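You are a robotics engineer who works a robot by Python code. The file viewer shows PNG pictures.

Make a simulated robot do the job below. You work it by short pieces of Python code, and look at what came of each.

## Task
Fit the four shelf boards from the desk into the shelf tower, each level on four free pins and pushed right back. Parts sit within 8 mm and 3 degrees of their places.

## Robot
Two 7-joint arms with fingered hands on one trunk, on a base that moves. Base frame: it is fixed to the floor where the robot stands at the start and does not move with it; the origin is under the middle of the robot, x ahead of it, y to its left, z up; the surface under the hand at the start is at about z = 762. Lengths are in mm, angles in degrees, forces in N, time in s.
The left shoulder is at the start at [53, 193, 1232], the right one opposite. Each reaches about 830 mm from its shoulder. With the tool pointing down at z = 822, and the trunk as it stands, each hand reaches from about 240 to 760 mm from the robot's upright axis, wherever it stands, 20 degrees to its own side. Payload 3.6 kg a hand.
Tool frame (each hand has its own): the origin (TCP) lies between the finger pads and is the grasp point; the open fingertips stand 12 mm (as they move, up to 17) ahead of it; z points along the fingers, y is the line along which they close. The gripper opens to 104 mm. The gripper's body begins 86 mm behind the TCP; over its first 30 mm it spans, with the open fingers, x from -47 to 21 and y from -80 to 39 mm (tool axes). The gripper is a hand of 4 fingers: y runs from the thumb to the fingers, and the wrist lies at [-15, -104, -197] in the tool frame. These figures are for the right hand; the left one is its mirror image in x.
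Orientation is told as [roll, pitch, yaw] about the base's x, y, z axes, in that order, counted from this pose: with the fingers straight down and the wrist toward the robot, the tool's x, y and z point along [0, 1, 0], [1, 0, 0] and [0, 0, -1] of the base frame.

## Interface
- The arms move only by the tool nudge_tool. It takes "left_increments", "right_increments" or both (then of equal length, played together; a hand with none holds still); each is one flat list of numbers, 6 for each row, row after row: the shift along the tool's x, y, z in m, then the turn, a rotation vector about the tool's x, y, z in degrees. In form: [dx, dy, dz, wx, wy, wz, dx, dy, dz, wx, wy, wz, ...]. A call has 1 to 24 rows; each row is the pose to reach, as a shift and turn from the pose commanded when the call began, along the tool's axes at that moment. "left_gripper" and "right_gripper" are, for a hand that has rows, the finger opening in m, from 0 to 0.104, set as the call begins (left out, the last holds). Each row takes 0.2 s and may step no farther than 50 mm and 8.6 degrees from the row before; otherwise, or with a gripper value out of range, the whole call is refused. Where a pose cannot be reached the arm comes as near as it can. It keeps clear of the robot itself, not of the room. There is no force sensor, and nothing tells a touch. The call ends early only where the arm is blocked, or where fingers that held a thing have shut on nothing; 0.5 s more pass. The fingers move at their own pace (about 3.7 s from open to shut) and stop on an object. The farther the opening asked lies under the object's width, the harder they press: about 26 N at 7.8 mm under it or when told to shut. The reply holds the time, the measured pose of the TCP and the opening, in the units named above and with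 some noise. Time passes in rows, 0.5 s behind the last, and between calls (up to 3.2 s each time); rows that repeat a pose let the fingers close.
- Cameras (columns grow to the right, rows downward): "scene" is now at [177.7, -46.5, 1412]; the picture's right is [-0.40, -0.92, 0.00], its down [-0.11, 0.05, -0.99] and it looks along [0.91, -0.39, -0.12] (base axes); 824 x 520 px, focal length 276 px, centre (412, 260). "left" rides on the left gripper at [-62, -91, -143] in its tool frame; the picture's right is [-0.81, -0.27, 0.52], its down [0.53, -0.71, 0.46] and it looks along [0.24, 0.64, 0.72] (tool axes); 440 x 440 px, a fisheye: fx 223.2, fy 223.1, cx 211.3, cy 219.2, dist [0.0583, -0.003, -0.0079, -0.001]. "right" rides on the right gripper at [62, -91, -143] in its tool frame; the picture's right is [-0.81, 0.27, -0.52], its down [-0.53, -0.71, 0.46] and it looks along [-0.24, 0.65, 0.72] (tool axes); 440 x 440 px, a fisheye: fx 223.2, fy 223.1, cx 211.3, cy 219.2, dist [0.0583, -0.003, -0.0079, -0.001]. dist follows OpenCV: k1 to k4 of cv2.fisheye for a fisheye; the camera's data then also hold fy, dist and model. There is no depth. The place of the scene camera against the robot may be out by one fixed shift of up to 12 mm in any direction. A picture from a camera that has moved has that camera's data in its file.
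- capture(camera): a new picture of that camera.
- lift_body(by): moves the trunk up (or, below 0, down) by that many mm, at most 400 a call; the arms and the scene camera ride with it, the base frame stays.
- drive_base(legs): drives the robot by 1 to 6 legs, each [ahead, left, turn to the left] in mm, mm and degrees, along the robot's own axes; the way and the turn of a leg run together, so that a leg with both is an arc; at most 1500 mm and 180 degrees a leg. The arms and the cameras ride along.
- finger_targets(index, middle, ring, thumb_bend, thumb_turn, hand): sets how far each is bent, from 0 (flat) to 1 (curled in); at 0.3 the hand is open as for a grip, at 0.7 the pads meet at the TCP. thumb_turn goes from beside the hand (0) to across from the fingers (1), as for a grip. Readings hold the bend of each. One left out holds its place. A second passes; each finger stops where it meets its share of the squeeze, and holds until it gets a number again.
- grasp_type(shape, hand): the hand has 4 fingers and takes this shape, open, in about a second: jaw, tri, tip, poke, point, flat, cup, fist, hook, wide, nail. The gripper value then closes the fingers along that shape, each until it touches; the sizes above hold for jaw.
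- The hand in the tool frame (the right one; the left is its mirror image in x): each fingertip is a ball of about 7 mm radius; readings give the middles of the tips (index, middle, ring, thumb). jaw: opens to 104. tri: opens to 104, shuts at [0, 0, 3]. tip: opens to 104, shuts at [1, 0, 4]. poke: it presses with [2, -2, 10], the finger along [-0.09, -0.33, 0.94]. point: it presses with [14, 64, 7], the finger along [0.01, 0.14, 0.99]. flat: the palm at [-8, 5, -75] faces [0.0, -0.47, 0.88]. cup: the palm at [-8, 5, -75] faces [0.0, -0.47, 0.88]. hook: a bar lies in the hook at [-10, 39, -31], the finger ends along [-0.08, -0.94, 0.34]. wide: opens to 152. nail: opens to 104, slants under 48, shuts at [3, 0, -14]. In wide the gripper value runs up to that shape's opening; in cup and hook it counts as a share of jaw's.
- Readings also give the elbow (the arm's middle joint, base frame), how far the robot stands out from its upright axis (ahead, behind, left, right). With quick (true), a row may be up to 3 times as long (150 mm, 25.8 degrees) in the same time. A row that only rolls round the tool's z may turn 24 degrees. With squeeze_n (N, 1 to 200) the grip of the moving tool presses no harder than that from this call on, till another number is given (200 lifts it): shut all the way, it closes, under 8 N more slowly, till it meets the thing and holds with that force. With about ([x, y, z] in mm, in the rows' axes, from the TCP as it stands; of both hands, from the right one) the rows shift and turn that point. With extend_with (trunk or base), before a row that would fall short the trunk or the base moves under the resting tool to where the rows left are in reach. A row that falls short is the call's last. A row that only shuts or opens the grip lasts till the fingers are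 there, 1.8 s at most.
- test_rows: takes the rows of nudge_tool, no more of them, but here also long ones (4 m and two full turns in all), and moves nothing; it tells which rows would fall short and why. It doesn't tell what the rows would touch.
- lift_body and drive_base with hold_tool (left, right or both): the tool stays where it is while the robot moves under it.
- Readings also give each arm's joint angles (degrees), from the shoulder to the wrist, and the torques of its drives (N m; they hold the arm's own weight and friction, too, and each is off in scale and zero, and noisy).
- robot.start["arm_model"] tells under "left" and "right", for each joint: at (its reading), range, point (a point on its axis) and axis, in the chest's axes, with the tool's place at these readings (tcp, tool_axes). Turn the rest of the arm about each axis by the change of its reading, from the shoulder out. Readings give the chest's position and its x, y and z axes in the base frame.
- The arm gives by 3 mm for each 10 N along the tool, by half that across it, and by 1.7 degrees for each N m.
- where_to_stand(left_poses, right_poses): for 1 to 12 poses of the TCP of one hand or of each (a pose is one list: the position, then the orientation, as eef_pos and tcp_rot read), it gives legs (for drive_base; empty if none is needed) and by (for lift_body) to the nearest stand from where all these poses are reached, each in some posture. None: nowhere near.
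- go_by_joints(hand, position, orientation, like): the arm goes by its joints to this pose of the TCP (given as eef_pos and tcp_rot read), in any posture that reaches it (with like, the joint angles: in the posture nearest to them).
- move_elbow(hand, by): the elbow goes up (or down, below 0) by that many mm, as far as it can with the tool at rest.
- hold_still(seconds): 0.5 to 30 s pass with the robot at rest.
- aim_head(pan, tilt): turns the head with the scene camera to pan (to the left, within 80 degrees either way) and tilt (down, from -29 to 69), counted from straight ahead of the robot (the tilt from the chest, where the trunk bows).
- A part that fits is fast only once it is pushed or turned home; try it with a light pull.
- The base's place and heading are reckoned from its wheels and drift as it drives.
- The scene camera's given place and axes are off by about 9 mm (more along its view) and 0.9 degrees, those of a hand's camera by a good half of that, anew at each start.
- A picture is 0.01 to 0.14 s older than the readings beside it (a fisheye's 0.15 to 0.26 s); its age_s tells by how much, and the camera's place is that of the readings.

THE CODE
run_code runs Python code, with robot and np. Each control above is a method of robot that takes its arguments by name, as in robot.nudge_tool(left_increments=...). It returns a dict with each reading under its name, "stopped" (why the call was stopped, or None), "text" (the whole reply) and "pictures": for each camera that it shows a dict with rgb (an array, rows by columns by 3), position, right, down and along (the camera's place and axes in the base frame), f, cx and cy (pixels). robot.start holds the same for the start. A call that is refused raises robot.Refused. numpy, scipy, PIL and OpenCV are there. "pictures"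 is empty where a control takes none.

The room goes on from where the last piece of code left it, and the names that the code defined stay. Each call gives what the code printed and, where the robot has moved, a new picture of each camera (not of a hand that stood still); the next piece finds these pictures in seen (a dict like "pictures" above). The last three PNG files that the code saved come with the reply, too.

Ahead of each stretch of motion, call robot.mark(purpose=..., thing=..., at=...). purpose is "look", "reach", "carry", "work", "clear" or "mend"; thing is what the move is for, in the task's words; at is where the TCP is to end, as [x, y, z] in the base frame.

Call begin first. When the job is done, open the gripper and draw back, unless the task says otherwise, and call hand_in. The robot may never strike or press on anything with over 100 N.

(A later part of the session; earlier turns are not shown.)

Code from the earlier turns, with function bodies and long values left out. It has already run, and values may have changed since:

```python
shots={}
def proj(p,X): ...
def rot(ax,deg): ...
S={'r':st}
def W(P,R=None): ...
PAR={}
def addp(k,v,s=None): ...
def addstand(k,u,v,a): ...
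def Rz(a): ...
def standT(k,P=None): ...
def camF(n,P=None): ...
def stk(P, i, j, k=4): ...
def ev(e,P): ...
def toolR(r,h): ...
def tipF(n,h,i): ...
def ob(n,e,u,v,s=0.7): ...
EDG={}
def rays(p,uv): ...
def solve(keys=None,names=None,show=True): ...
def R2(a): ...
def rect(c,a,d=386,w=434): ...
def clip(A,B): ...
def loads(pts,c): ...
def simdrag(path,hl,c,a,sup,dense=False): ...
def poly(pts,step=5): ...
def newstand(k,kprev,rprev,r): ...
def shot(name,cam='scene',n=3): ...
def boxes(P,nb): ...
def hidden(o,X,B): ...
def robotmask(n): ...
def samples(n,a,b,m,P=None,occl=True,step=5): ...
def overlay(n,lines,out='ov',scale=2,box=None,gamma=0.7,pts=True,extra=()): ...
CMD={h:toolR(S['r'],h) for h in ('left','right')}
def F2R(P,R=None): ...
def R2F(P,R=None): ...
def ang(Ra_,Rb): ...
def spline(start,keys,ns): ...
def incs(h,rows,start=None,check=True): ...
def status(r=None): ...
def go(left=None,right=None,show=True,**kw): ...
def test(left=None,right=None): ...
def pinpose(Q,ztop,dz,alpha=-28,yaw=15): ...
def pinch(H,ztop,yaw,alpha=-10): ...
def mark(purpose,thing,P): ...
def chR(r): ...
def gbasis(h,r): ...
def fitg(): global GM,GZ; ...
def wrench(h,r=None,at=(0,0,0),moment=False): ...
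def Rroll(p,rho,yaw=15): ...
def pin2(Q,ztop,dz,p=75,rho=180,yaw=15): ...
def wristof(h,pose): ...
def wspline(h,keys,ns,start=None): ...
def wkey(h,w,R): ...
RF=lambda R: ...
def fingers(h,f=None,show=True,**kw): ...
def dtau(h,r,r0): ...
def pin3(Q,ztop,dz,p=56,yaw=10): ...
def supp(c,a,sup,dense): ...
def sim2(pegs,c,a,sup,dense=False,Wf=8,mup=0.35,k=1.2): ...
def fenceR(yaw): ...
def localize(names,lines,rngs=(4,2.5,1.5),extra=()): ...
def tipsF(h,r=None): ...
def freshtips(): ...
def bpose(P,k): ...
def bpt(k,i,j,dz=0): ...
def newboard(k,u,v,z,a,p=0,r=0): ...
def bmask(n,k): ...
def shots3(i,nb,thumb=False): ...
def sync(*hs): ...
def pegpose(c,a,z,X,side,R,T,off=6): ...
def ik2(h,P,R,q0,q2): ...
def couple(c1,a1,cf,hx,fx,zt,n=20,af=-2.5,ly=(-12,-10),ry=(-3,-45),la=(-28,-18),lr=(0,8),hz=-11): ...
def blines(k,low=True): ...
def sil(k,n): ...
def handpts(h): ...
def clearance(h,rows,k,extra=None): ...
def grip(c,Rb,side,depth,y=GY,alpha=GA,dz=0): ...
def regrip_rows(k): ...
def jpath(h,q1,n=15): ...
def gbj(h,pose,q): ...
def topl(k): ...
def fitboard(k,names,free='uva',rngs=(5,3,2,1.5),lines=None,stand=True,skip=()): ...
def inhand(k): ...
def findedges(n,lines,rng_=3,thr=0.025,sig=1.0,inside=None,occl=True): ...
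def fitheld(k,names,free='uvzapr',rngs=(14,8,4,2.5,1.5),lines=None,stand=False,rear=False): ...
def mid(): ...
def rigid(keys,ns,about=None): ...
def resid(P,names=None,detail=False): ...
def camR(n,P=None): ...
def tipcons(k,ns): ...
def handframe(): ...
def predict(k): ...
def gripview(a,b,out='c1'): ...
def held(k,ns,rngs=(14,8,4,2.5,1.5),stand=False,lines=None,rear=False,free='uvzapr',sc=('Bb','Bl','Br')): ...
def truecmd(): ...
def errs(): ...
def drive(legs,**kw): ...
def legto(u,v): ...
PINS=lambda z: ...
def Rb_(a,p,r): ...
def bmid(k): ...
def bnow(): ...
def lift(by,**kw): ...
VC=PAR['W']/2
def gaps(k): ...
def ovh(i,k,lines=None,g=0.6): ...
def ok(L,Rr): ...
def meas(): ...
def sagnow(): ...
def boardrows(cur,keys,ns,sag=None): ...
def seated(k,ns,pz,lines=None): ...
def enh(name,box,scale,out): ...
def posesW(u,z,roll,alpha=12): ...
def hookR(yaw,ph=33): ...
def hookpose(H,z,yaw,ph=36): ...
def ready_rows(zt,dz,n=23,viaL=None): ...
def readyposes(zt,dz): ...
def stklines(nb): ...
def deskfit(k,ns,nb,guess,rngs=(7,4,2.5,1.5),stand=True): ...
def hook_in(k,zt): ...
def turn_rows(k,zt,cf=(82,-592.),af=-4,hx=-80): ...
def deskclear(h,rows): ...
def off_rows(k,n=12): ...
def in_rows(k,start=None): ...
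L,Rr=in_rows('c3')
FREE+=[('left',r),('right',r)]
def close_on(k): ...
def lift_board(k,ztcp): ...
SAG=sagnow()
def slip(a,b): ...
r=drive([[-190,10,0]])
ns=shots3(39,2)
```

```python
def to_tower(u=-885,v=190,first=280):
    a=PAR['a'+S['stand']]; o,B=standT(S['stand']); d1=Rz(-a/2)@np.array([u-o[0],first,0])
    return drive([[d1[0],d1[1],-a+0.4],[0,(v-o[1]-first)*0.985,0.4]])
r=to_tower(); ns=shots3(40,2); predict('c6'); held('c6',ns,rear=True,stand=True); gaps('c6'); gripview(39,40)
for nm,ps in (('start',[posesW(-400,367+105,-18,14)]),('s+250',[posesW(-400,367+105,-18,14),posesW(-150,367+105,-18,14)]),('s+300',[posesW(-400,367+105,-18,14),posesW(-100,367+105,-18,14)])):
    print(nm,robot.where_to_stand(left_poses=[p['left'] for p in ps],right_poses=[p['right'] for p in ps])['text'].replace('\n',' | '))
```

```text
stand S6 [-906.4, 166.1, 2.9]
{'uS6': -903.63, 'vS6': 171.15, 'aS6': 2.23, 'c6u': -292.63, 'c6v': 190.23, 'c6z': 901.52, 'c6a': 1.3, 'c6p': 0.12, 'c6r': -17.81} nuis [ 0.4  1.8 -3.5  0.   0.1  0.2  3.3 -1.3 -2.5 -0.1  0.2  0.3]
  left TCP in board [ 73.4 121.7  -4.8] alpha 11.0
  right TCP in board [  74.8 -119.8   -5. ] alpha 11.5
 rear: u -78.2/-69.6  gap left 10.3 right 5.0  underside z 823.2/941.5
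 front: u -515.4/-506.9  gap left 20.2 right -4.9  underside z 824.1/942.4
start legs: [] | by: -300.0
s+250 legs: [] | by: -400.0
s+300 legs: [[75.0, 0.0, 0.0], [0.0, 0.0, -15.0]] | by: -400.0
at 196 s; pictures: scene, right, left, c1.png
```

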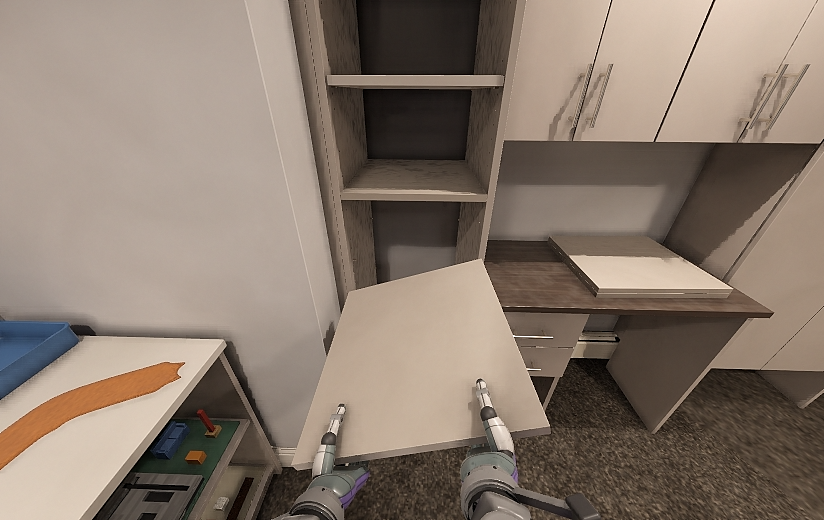

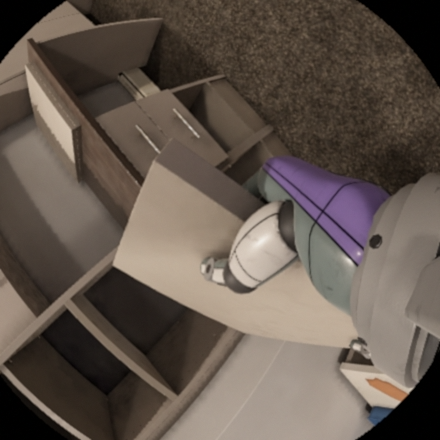

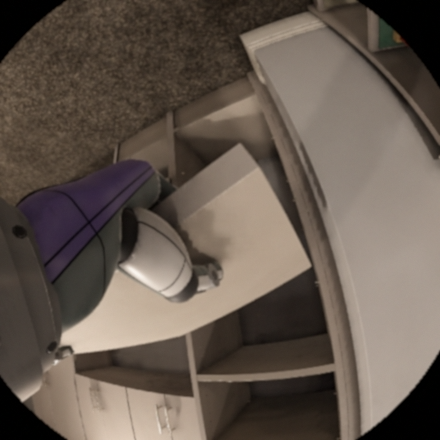

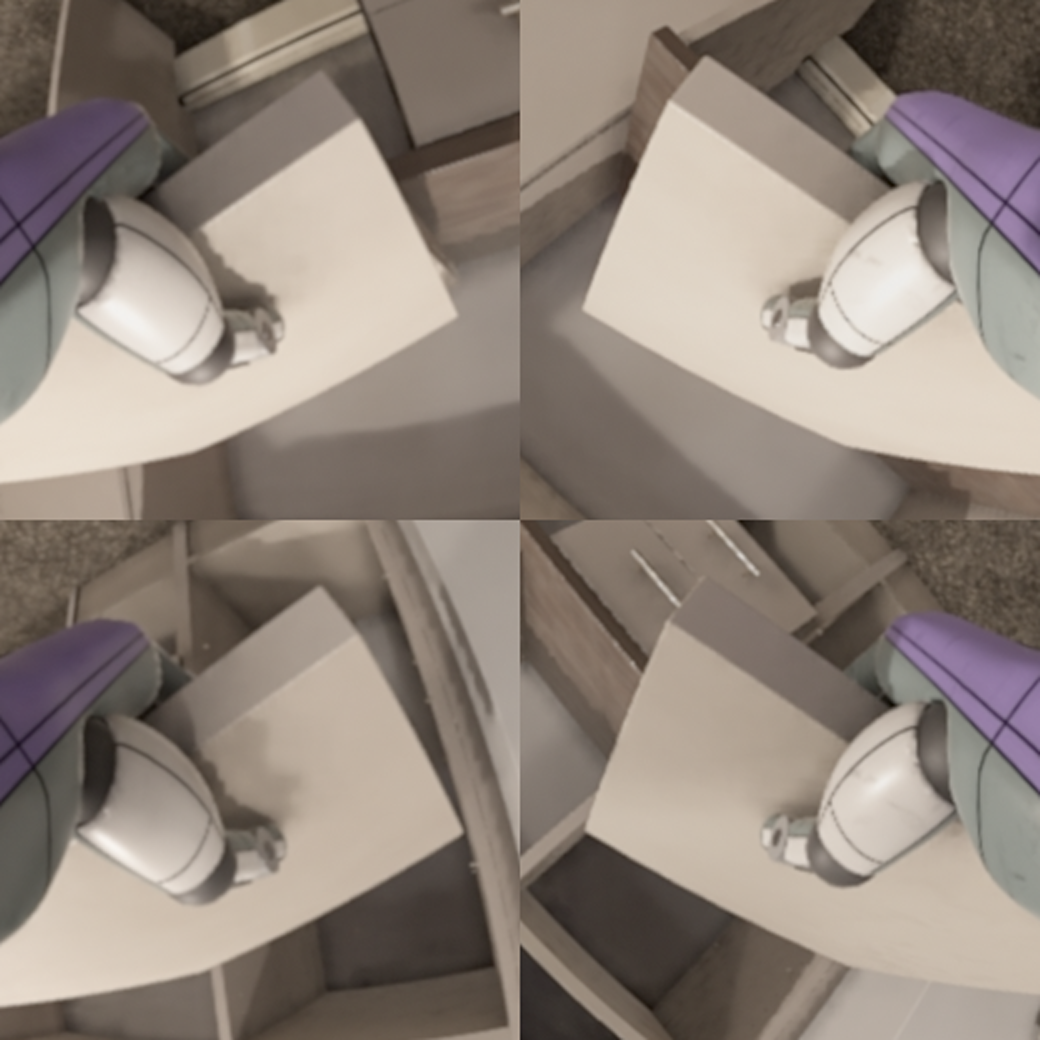

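```python
SG={h:(np.array([0,0,3.5]),SAG[h][1]) for h in SAG}
L,Rr=boardrows(bmid('c6'),[(-264,VC,878,0,-3,-18)],[4],SG)
if ok(L,Rr):
    r=go(L,Rr)
    r=lift(-400); status()
    ns=shots3(41,2); predict('c7'); print({c:round(PAR['c7'+c],1) for c in 'uvzapr'}); held('c7',ns,rear=True,stand=True); gaps('c7'); gripview(40,41)
```

```text
t 197.3 stopped: None base [-417.4, 263.9, -8.9] chest [-368.7, 258.1, 1215.9]
  l F [-410.1  309.3  841.4] err [ 0.2 -1.  -4.6] [ 0.2  1.8 -0.4] w 20.7 [0.59, 0.6, 0.61, 0.62, 1.0] 
      q [31.9, 38.2, -56.2, 111.8, -41.7, -47.5, -81.7] tau [13.32, 3.06, 8.91, 10.37, -3.56, -0.01, 0.0] 
      tips [[-6.9, 20.5, 5.0], [10.9, 20.0, 4.3], [25.6, 19.7, 0.8], [-2.6, -10.3, 0.9]]
  r F [-413.4   83.4  917.2] err [ 1.7  0.4 -0.8] [-0.3  2.4 -0.3] w 22.6 [0.6, 0.6, 0.61, 0.63, 1.0] 
      q [42.5, 31.2, -65.9, 120.9, -39.2, -84.8, -120.1] tau [13.02, 2.27, 5.92, 11.49, -4.13, 0.64, 0.5] 
      tips [[5.7, 19.0, 4.2], [-12.1, 20.7, 4.3], [-27.5, 19.8, -1.1], [-0.3, -10.0, 0.9]]
trunk [-38.0, 498.0] chest [148.8   0.4 813.5] pitch 47.5 out [513.0, 294.0, 427.0, 372.0]
t 202.7 stopped: None base [-417.5, 263.9, -8.9] chest [-270.4, 241.3, 813.5]
  l F [-411.8  309.5  441.6] err [-1.  -0.7 -4.1] [ 0.8  1.7 -0.6] w 20.3 [0.59, 0.6, 0.61, 0.64, 1.0] 
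      q [27.8, 34.2, -41.3, 124.0, -53.3, -42.2, -90.2] tau [7.66, 1.32, 6.06, 12.94, -3.3, 0.85, 0.03] 
      tips [[-6.1, 20.5, 5.1], [10.9, 20.0, 4.3], [27.3, 20.7, 0.7], [0.0, -10.0, 0.8]]
  r F [-414.    83.2  515.5] err [ 0.6  0.3 -2.1] [-0.3  2.4 -0.4] w 22.7 [0.6, 0.6, 0.61, 0.63, 1.0] 
      q [34.8, 24.4, -52.0, 132.8, -58.7, -75.5, -132.9] tau [5.72, -0.35, 2.11, 13.69, -3.59, 1.55, 0.32] 
      tips [[5.7, 19.0, 4.2], [-11.7, 20.4, 2.9], [-28.6, 20.3, -1.6], [-0.5, -9.9, 0.2]]
{'u': -266.8, 'v': 199.7, 'z': 489.3, 'a': 1.0, 'p': -3.5, 'r': -18.2}
{'uS6': -904.63, 'vS6': 171.69, 'aS6': 2.22, 'c7u': -269.25, 'c7v': 199.88, 'c7z': 490.74, 'c7a': 0.64, 'c7p': -3.43, 'c7r': -18.52} nuis [-0.2  1.4 -2.1 -0.1 -0.2  0.1 -0.4  0.5 -1.1 -0.   0.2  0.2]
  left TCP in board [ 73.3 120.7  -4.5] alpha 11.6
  right TCP in board [  72.9 -118.6   -5.4] alpha 11.2
 rear: u -48.1/-51.4  gap left 3.8 right 12.6  underside z 423.9/546.5
 front: u -484.7/-488.0  gap left 8.7 right 7.7  underside z 397.7/520.4
at 203 s; pictures: scene, right, left, c1.png
```

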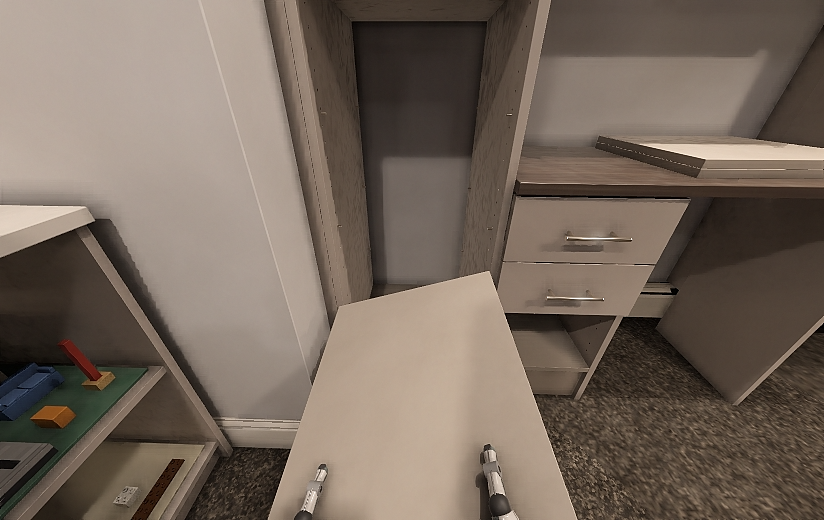

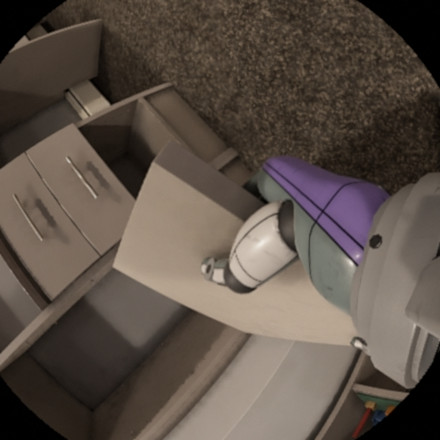

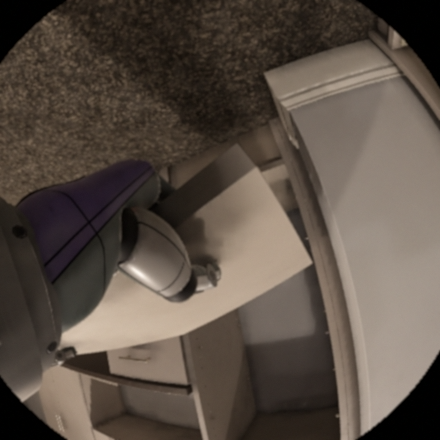

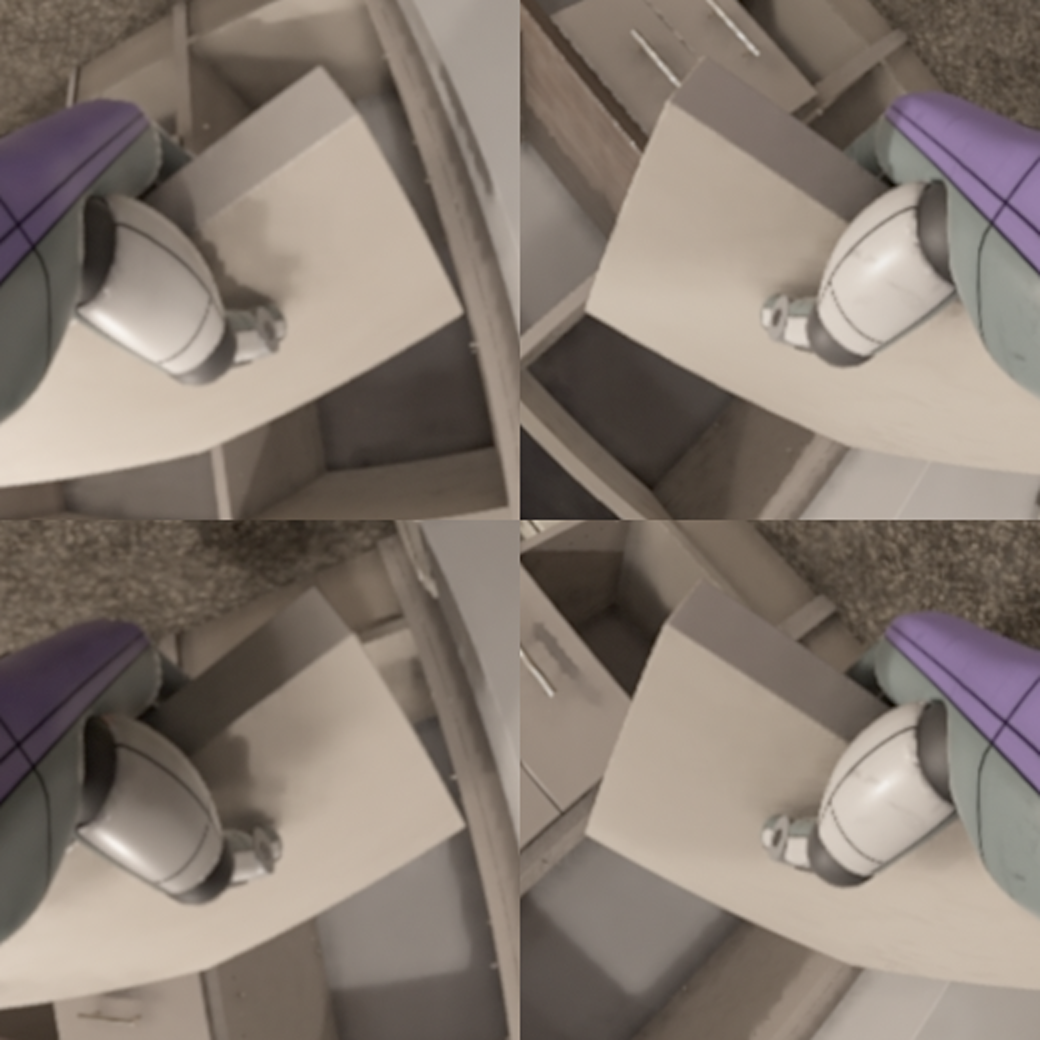

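```python
pz=PAR['p1']
L,Rr=boardrows(bmid('c7'),[(-245,VC,pz+110,0,-3,-18.5),(-200,VC,pz+110,0,-3,-18.5),(-20,VC,pz+108,0,-2.5,-18.5)],[2,2,6])
if ok(L,Rr):
    r=go(L,Rr)
    ns=shots3(42,2); predict('c8'); held('c8',ns,stand=True,rear=True,rngs=(5,3,2,1.5)); gaps('c8'); ovh(42,'c8')
    enh('s41',(300,80,540,260),5,'c3')
    for p in ('p3','p2'): print(p,proj(camF('s41'),np.array(PINS(p))).round(1).tolist())
```

```text
t 205.2 stopped: None base [-417.5, 263.9, -8.9] chest [-270.1, 241.3, 813.5]
  l F [-161.   308.   435.8] err [ 1.4 -2.3 -5.8] [ 0.6  1.7 -0.6] w 20.3 [0.59, 0.6, 0.61, 0.64, 1.0] 
      q [71.3, 23.2, -47.3, 83.7, -23.5, -31.7, -99.1] tau [21.35, 1.64, 9.03, 10.49, -2.33, 1.39, 0.1] 
      tips [[-6.1, 20.5, 5.1], [10.9, 20.0, 4.3], [27.1, 19.3, 0.2], [0.0, -10.0, 0.8]]
  r F [-166.1   82.1  510.7] err [ 1.4 -1.  -2.8] [-0.4  2.1 -0.8] w 22.7 [0.6, 0.6, 0.61, 0.63, 1.0] 
      q [69.3, 13.7, -40.2, 94.4, -32.7, -61.5, -137.6] tau [18.21, -1.03, 4.11, 14.55, -3.01, 1.99, 0.33] 
      tips [[5.7, 19.0, 4.2], [-11.8, 20.0, 4.2], [-28.6, 20.3, -1.6], [-0.5, -9.9, 0.2]]
{'uS6': -903.89, 'vS6': 171.74, 'aS6': 2.21, 'c8u': -17.57, 'c8v': 196.6, 'c8z': 484.45, 'c8a': -0.42, 'c8p': -2.59, 'c8r': -18.81} nuis [ 2.7  1.9 -0.9 -0.1 -0.4 -0.   0.6  0.7  0.2  0.1  0.1  0.2]
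  left TCP in board [ 75.7 120.3  -4.6] alpha 11.7
  right TCP in board [  73.6 -119.4   -5.7] alpha 11.4
 rear: u 205.8/197.5  gap left 11.5 right 5.5  underside z 413.4/538.1
 front: u -231.1/-239.4  gap left 8.3 right 8.7  underside z 393.6/518.3
p3 [[323.8, 114.5], [507.8, 116.0], [357.1, 107.3], [477.9, 108.2]]
p2 [[339.5, 226.3], [489.2, 228.9], [363.8, 186.8], [468.8, 188.3]]
at 205 s; pictures: scene, right, left, c1.png, c2.png, c3.png
```

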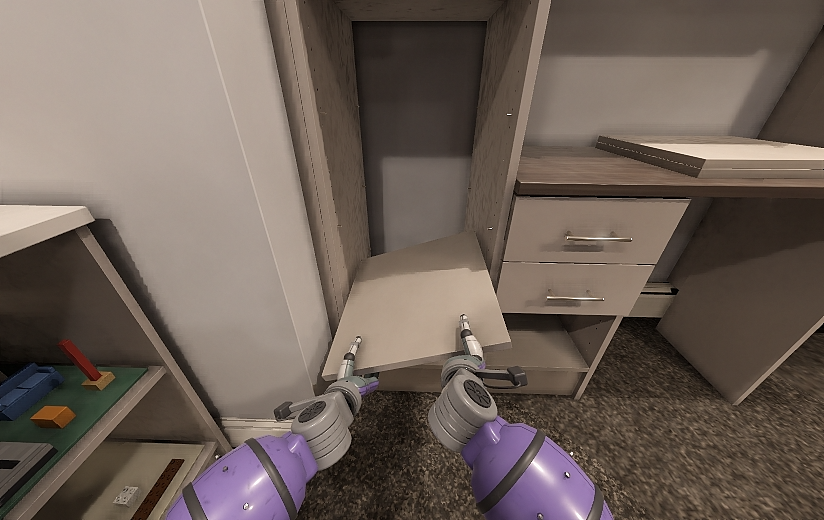

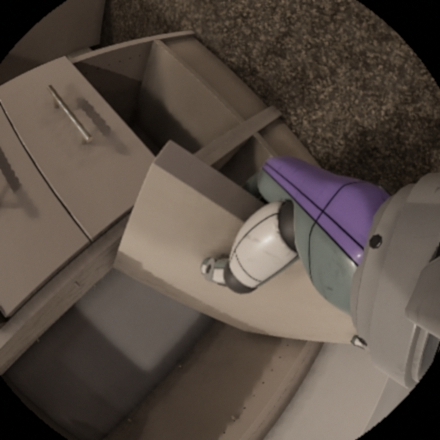

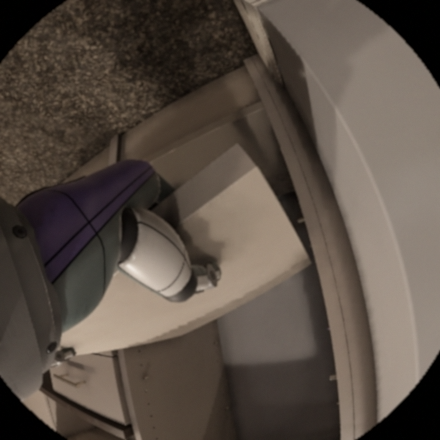

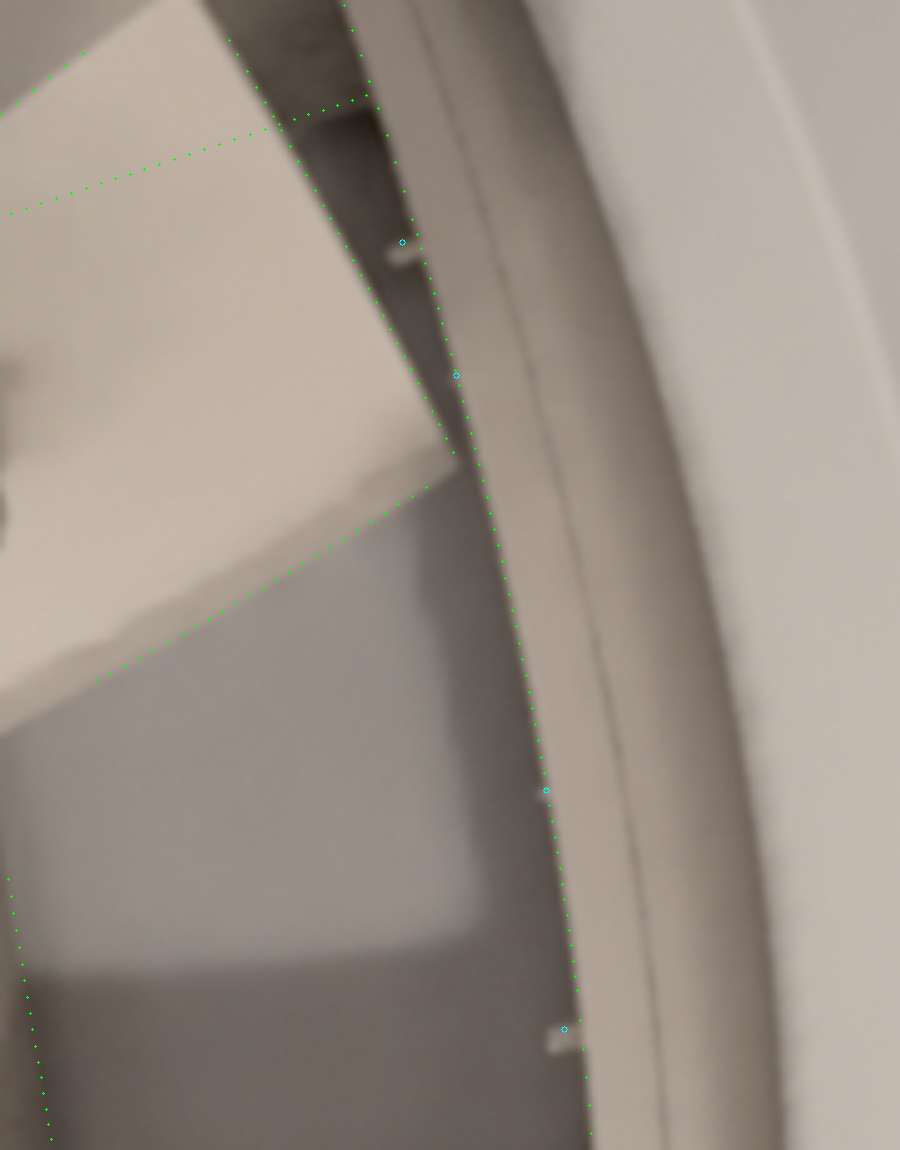

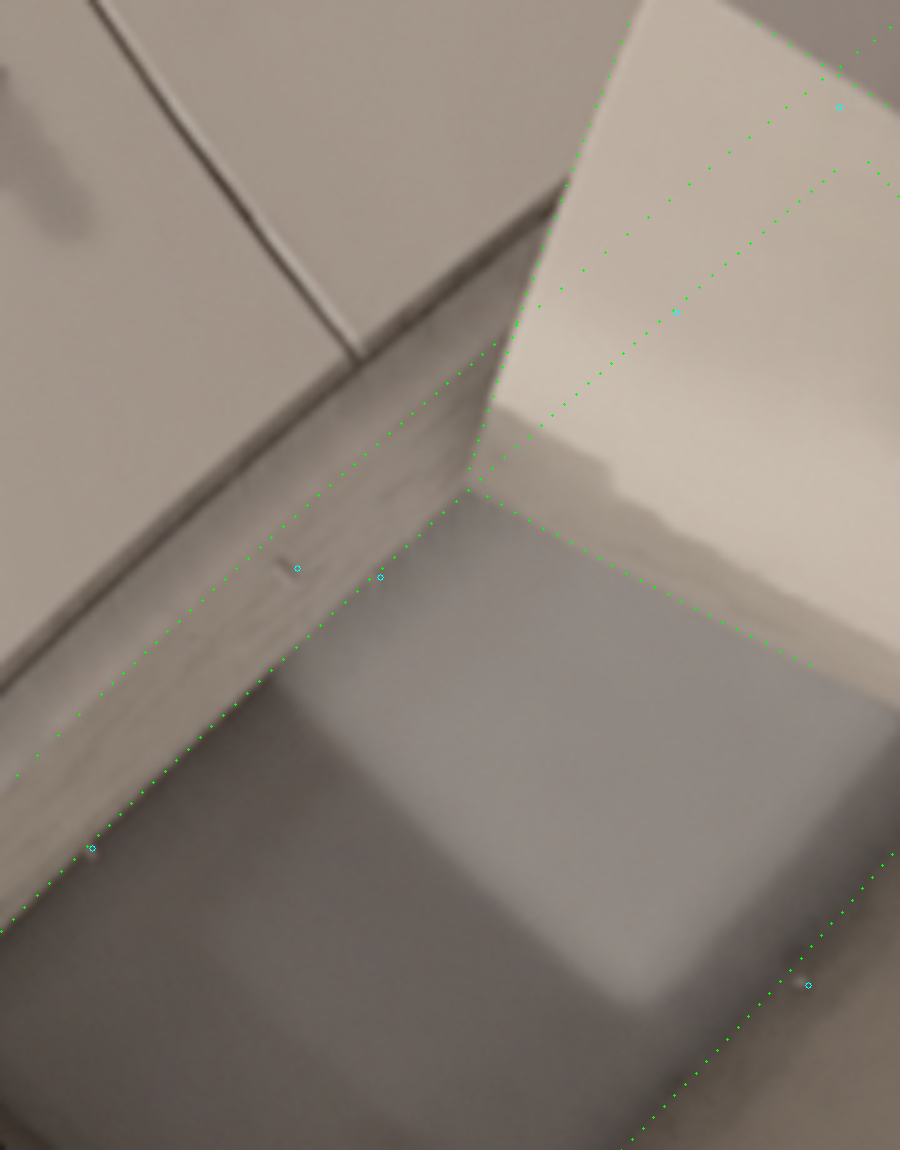

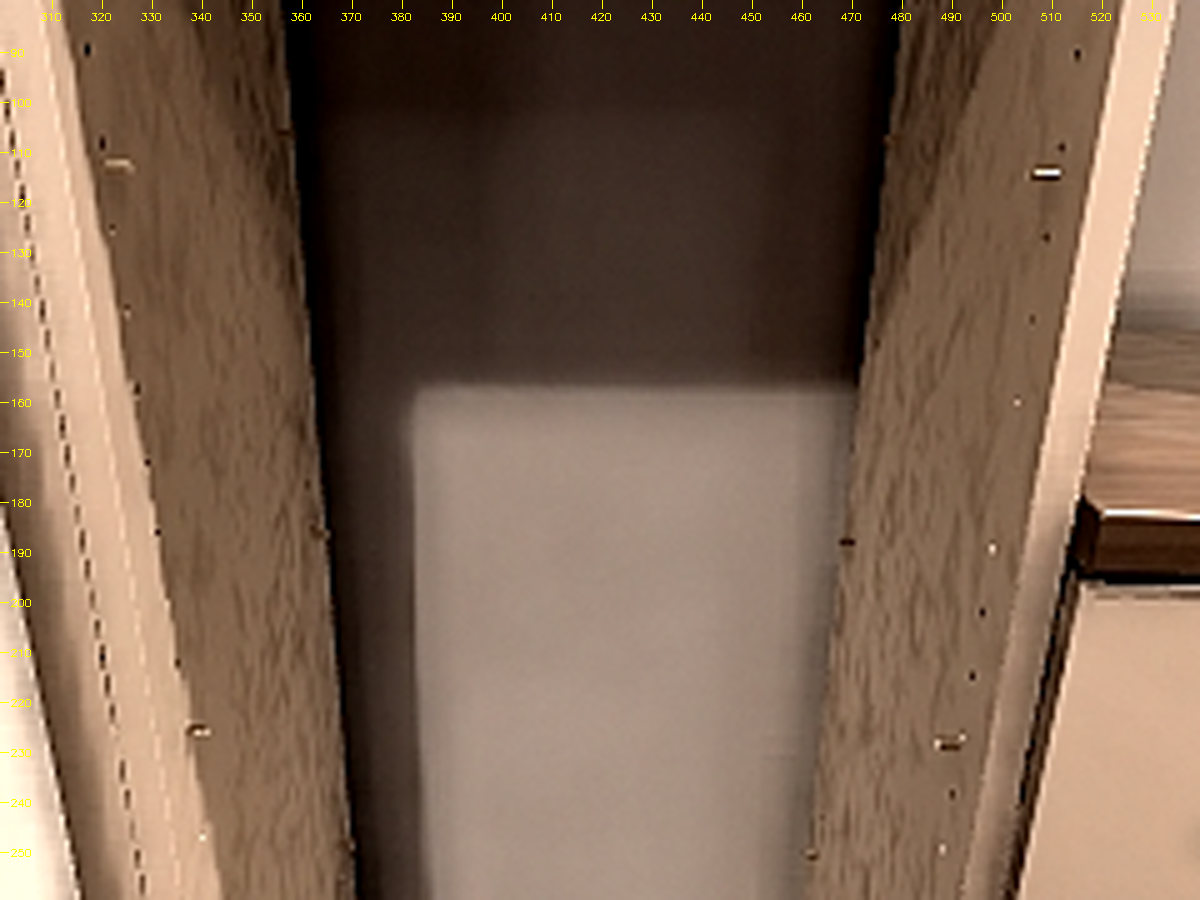

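```python
import inspect
names=['go','ok','test','spline','rigid','mid','sync','truecmd','errs','status','mark','drive','legto','lift','gbj','shots3','predict','held','gaps','bmid','bnow','boardrows','sagnow','ovh','PINS']
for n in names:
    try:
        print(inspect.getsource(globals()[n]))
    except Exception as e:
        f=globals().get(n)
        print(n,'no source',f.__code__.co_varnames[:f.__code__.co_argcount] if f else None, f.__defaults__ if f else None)
print({k:(round(v,2) if isinstance(v,(int,float)) else v) for k,v in PAR.items()})
```

```text
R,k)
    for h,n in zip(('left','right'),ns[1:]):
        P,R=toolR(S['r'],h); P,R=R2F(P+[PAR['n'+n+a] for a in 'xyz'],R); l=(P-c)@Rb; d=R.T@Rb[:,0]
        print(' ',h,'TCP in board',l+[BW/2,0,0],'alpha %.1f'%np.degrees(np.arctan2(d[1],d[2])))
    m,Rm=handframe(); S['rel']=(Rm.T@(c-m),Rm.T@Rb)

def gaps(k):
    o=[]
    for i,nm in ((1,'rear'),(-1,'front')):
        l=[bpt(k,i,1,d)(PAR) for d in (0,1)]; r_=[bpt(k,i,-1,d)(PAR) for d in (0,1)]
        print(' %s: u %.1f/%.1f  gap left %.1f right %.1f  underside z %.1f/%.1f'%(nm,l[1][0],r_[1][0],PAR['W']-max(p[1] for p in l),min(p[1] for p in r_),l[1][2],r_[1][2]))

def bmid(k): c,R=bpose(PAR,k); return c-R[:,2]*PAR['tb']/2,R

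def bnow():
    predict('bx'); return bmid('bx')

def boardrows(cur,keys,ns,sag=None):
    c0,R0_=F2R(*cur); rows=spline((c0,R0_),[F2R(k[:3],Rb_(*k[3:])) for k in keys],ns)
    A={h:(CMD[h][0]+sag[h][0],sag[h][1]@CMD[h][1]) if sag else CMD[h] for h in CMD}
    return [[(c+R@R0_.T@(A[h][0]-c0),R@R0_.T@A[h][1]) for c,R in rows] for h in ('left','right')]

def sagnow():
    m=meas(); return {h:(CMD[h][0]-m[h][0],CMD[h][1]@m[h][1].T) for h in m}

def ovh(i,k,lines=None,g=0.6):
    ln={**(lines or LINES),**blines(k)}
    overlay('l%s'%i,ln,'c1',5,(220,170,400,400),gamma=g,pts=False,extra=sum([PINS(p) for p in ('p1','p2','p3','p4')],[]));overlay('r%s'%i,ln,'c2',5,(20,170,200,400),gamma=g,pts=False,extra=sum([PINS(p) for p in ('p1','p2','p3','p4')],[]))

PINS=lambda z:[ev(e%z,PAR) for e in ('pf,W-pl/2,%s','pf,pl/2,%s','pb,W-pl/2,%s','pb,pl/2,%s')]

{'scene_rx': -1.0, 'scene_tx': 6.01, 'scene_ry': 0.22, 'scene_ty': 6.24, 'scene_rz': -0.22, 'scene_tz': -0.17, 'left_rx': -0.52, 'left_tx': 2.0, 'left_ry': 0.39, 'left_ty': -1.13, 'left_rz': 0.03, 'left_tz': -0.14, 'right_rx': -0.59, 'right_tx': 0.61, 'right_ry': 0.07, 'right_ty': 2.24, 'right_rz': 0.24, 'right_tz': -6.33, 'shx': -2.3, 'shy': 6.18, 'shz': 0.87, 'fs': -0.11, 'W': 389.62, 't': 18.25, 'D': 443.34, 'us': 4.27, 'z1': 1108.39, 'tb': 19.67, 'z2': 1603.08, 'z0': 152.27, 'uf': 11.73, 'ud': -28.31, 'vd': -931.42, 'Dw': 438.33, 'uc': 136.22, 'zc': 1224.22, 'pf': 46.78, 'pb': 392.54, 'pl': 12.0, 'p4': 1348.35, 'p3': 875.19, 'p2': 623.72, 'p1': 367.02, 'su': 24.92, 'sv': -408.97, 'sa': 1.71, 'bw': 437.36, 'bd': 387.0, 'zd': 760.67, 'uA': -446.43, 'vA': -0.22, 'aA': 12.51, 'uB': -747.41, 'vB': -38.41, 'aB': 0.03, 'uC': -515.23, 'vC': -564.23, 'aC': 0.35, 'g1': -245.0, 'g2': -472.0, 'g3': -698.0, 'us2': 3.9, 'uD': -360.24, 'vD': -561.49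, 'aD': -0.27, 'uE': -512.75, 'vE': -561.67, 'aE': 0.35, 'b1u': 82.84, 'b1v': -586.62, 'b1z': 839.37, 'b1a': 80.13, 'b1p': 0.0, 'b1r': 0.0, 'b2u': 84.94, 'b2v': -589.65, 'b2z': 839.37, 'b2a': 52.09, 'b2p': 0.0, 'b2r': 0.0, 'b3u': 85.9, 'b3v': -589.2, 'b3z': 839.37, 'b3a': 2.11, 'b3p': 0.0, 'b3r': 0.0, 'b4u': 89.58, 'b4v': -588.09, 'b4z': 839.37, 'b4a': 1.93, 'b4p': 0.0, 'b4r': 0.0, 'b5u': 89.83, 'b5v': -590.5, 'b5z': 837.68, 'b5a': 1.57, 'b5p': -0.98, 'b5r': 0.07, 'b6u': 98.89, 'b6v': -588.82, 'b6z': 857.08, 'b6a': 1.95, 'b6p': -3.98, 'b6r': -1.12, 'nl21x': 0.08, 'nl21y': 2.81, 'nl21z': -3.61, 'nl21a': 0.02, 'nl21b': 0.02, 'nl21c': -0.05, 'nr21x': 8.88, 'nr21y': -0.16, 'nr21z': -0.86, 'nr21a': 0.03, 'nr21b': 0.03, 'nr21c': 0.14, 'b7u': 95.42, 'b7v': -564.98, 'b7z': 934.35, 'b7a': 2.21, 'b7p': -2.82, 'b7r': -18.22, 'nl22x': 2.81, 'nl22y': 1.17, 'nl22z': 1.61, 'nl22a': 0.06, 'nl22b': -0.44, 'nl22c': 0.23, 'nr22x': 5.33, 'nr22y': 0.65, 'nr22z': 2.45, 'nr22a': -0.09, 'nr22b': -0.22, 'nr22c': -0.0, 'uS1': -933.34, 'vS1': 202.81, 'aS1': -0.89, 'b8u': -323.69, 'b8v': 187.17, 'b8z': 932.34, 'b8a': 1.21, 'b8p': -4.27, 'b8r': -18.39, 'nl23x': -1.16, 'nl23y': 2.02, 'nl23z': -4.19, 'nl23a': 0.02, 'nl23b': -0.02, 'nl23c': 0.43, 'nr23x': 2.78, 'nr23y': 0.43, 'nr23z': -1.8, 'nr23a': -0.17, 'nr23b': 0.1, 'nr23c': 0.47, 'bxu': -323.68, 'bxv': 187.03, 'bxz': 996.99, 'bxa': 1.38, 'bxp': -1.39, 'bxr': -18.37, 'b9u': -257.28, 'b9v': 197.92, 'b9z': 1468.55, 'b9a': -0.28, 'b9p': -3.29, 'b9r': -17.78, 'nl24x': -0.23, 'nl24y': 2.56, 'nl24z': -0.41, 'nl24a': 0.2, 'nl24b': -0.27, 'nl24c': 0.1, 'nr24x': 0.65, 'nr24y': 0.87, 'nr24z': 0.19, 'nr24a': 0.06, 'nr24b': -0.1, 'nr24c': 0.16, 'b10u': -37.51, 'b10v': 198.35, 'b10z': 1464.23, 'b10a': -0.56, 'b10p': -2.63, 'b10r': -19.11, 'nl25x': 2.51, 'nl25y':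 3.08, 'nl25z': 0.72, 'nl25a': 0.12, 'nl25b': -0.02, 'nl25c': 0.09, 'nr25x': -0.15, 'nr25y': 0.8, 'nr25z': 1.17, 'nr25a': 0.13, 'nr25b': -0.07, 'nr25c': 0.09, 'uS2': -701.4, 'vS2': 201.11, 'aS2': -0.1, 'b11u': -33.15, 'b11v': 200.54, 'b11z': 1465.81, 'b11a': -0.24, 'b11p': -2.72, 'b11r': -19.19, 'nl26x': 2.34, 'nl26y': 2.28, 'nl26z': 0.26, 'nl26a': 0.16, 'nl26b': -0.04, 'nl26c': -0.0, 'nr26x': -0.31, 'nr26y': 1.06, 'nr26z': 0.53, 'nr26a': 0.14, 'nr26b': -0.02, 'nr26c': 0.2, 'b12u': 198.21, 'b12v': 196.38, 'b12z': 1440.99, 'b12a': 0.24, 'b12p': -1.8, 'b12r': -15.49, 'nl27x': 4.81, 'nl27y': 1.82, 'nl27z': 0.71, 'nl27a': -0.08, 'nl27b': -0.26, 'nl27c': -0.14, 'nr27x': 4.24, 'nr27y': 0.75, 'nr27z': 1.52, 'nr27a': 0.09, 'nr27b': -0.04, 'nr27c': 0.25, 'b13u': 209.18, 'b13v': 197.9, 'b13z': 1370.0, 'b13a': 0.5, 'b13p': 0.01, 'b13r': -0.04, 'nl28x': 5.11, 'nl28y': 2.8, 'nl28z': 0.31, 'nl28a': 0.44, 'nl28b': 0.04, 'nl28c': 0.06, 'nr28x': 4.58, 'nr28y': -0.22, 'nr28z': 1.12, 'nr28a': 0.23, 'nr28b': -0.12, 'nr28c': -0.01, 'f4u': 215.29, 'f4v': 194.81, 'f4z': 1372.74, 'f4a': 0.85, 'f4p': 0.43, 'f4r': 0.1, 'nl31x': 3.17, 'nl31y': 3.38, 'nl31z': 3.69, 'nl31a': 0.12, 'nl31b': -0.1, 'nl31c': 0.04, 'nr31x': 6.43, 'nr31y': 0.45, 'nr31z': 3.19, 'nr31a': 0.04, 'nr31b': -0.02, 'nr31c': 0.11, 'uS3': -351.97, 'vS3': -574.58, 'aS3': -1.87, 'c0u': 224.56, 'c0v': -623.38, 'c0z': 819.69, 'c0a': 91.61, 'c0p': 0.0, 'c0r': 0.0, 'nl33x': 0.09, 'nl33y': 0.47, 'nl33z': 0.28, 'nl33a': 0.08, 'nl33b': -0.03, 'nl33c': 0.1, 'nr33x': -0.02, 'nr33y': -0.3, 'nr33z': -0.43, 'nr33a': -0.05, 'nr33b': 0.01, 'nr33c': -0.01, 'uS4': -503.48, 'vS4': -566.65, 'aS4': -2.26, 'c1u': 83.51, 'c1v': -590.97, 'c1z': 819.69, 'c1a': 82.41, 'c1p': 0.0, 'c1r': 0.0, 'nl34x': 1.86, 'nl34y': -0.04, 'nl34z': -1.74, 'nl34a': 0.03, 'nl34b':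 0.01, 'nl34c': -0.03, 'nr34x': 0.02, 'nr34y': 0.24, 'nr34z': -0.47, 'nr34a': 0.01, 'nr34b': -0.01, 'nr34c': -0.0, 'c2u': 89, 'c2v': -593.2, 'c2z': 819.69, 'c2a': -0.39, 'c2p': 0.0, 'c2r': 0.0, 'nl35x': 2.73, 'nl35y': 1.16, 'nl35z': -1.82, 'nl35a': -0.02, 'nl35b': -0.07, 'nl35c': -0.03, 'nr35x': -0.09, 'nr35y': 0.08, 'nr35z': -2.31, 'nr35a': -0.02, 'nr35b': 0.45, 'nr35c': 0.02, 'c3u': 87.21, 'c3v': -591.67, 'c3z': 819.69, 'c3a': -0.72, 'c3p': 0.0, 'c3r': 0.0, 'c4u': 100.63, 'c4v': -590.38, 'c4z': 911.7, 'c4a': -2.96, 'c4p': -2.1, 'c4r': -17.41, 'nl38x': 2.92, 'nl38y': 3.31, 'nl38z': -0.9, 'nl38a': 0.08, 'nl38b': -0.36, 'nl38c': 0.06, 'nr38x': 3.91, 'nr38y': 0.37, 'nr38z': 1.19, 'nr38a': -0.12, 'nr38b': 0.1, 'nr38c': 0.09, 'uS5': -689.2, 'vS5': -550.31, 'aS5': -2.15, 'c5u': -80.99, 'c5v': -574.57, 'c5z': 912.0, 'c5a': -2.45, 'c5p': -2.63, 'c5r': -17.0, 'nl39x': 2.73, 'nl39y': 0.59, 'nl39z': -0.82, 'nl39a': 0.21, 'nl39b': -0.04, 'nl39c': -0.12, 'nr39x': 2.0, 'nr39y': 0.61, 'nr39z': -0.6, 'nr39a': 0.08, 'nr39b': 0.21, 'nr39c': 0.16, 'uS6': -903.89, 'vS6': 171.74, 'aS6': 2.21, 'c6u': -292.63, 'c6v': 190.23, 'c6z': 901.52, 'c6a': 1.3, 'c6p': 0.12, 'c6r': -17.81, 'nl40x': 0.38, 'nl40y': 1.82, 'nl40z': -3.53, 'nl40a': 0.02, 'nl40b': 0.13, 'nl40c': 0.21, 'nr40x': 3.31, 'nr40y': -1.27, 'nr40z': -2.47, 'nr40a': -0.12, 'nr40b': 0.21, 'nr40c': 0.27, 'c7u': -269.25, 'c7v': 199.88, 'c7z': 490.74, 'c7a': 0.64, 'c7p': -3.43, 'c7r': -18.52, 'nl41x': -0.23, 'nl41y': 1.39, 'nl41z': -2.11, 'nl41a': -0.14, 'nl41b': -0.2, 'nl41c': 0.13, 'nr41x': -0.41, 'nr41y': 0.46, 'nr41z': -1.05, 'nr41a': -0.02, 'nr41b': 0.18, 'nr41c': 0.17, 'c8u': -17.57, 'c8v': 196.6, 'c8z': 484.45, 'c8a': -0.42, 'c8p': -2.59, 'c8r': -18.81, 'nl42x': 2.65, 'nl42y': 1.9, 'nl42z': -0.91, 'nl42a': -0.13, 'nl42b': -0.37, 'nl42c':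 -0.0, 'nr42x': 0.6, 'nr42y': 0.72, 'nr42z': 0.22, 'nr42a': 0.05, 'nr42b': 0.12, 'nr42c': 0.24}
at 205 s; pictures: none, as the robot has not moved
```

```python
status(); gaps('c8'); print(S['r']['stands out'])
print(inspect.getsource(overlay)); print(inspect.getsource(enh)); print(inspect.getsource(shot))
from PIL import Image
im=Image.new('RGB',(880,960))
im.paste(Image.fromarray(shots['s42']['rgb'] if 'rgb' in shots['s42'] else seen['scene']['rgb']),(0,0))
im.paste(Image.fromarray(shots['l42']['rgb']),(0,520)); im.paste(Image.fromarray(shots['r42']['rgb']),(440,520)); im.save('all.png')
```

```text
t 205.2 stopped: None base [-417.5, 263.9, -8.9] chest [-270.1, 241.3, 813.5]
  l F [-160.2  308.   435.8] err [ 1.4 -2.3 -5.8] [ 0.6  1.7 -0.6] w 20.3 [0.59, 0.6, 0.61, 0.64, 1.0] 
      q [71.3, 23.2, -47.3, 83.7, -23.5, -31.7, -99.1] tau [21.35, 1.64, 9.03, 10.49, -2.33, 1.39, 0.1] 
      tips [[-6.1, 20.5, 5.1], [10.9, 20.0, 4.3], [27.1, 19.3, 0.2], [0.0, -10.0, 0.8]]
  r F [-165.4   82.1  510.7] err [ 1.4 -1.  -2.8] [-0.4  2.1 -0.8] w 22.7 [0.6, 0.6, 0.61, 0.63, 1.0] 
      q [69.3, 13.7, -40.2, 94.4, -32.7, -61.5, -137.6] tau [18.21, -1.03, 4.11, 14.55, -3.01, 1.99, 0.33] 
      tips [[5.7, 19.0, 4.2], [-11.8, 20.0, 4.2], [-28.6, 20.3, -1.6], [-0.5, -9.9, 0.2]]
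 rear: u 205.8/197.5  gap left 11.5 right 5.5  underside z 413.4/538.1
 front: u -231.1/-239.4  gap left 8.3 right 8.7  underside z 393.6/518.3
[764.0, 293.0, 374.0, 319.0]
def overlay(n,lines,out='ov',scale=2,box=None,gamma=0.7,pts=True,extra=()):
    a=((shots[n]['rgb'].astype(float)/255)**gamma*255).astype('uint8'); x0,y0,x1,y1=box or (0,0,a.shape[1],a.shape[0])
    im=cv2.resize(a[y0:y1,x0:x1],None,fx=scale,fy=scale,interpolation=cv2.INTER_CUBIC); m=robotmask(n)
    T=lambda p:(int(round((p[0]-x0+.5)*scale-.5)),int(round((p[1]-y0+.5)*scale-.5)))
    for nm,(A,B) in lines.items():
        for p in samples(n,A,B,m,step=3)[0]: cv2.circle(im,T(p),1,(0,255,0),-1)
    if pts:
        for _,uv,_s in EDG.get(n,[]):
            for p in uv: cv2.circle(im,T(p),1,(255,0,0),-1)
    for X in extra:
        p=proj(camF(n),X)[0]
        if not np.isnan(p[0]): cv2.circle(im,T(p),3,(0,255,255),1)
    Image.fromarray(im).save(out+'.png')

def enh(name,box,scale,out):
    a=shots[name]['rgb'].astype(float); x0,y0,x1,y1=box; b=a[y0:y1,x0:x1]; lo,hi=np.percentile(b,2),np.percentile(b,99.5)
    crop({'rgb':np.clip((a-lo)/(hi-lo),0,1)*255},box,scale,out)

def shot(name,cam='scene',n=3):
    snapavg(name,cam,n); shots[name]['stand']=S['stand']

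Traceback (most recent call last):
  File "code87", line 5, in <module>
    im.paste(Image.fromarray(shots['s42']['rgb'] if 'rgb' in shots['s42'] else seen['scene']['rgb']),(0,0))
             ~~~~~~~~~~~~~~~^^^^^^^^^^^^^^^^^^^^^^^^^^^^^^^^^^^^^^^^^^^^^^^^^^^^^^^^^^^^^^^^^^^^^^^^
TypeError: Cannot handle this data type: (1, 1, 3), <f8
at 205 s; pictures: none, as the robot has not moved
```

```python
def all3(i,out='all'):
    im=Image.new('RGB',(880,960)); U=lambda n:Image.fromarray((((shots[n]['rgb'].astype(float)/255)**0.7)*255).astype('uint8'))
    im.paste(U('s%s'%i),(0,0)); im.paste(U('l%s'%i),(0,520)); im.paste(U('r%s'%i),(440,520)); im.save(out+'.png')
all3(42); ovh(42,'c8')
```

```text
at 205 s; pictures: all.png, c1.png, c2.png
```

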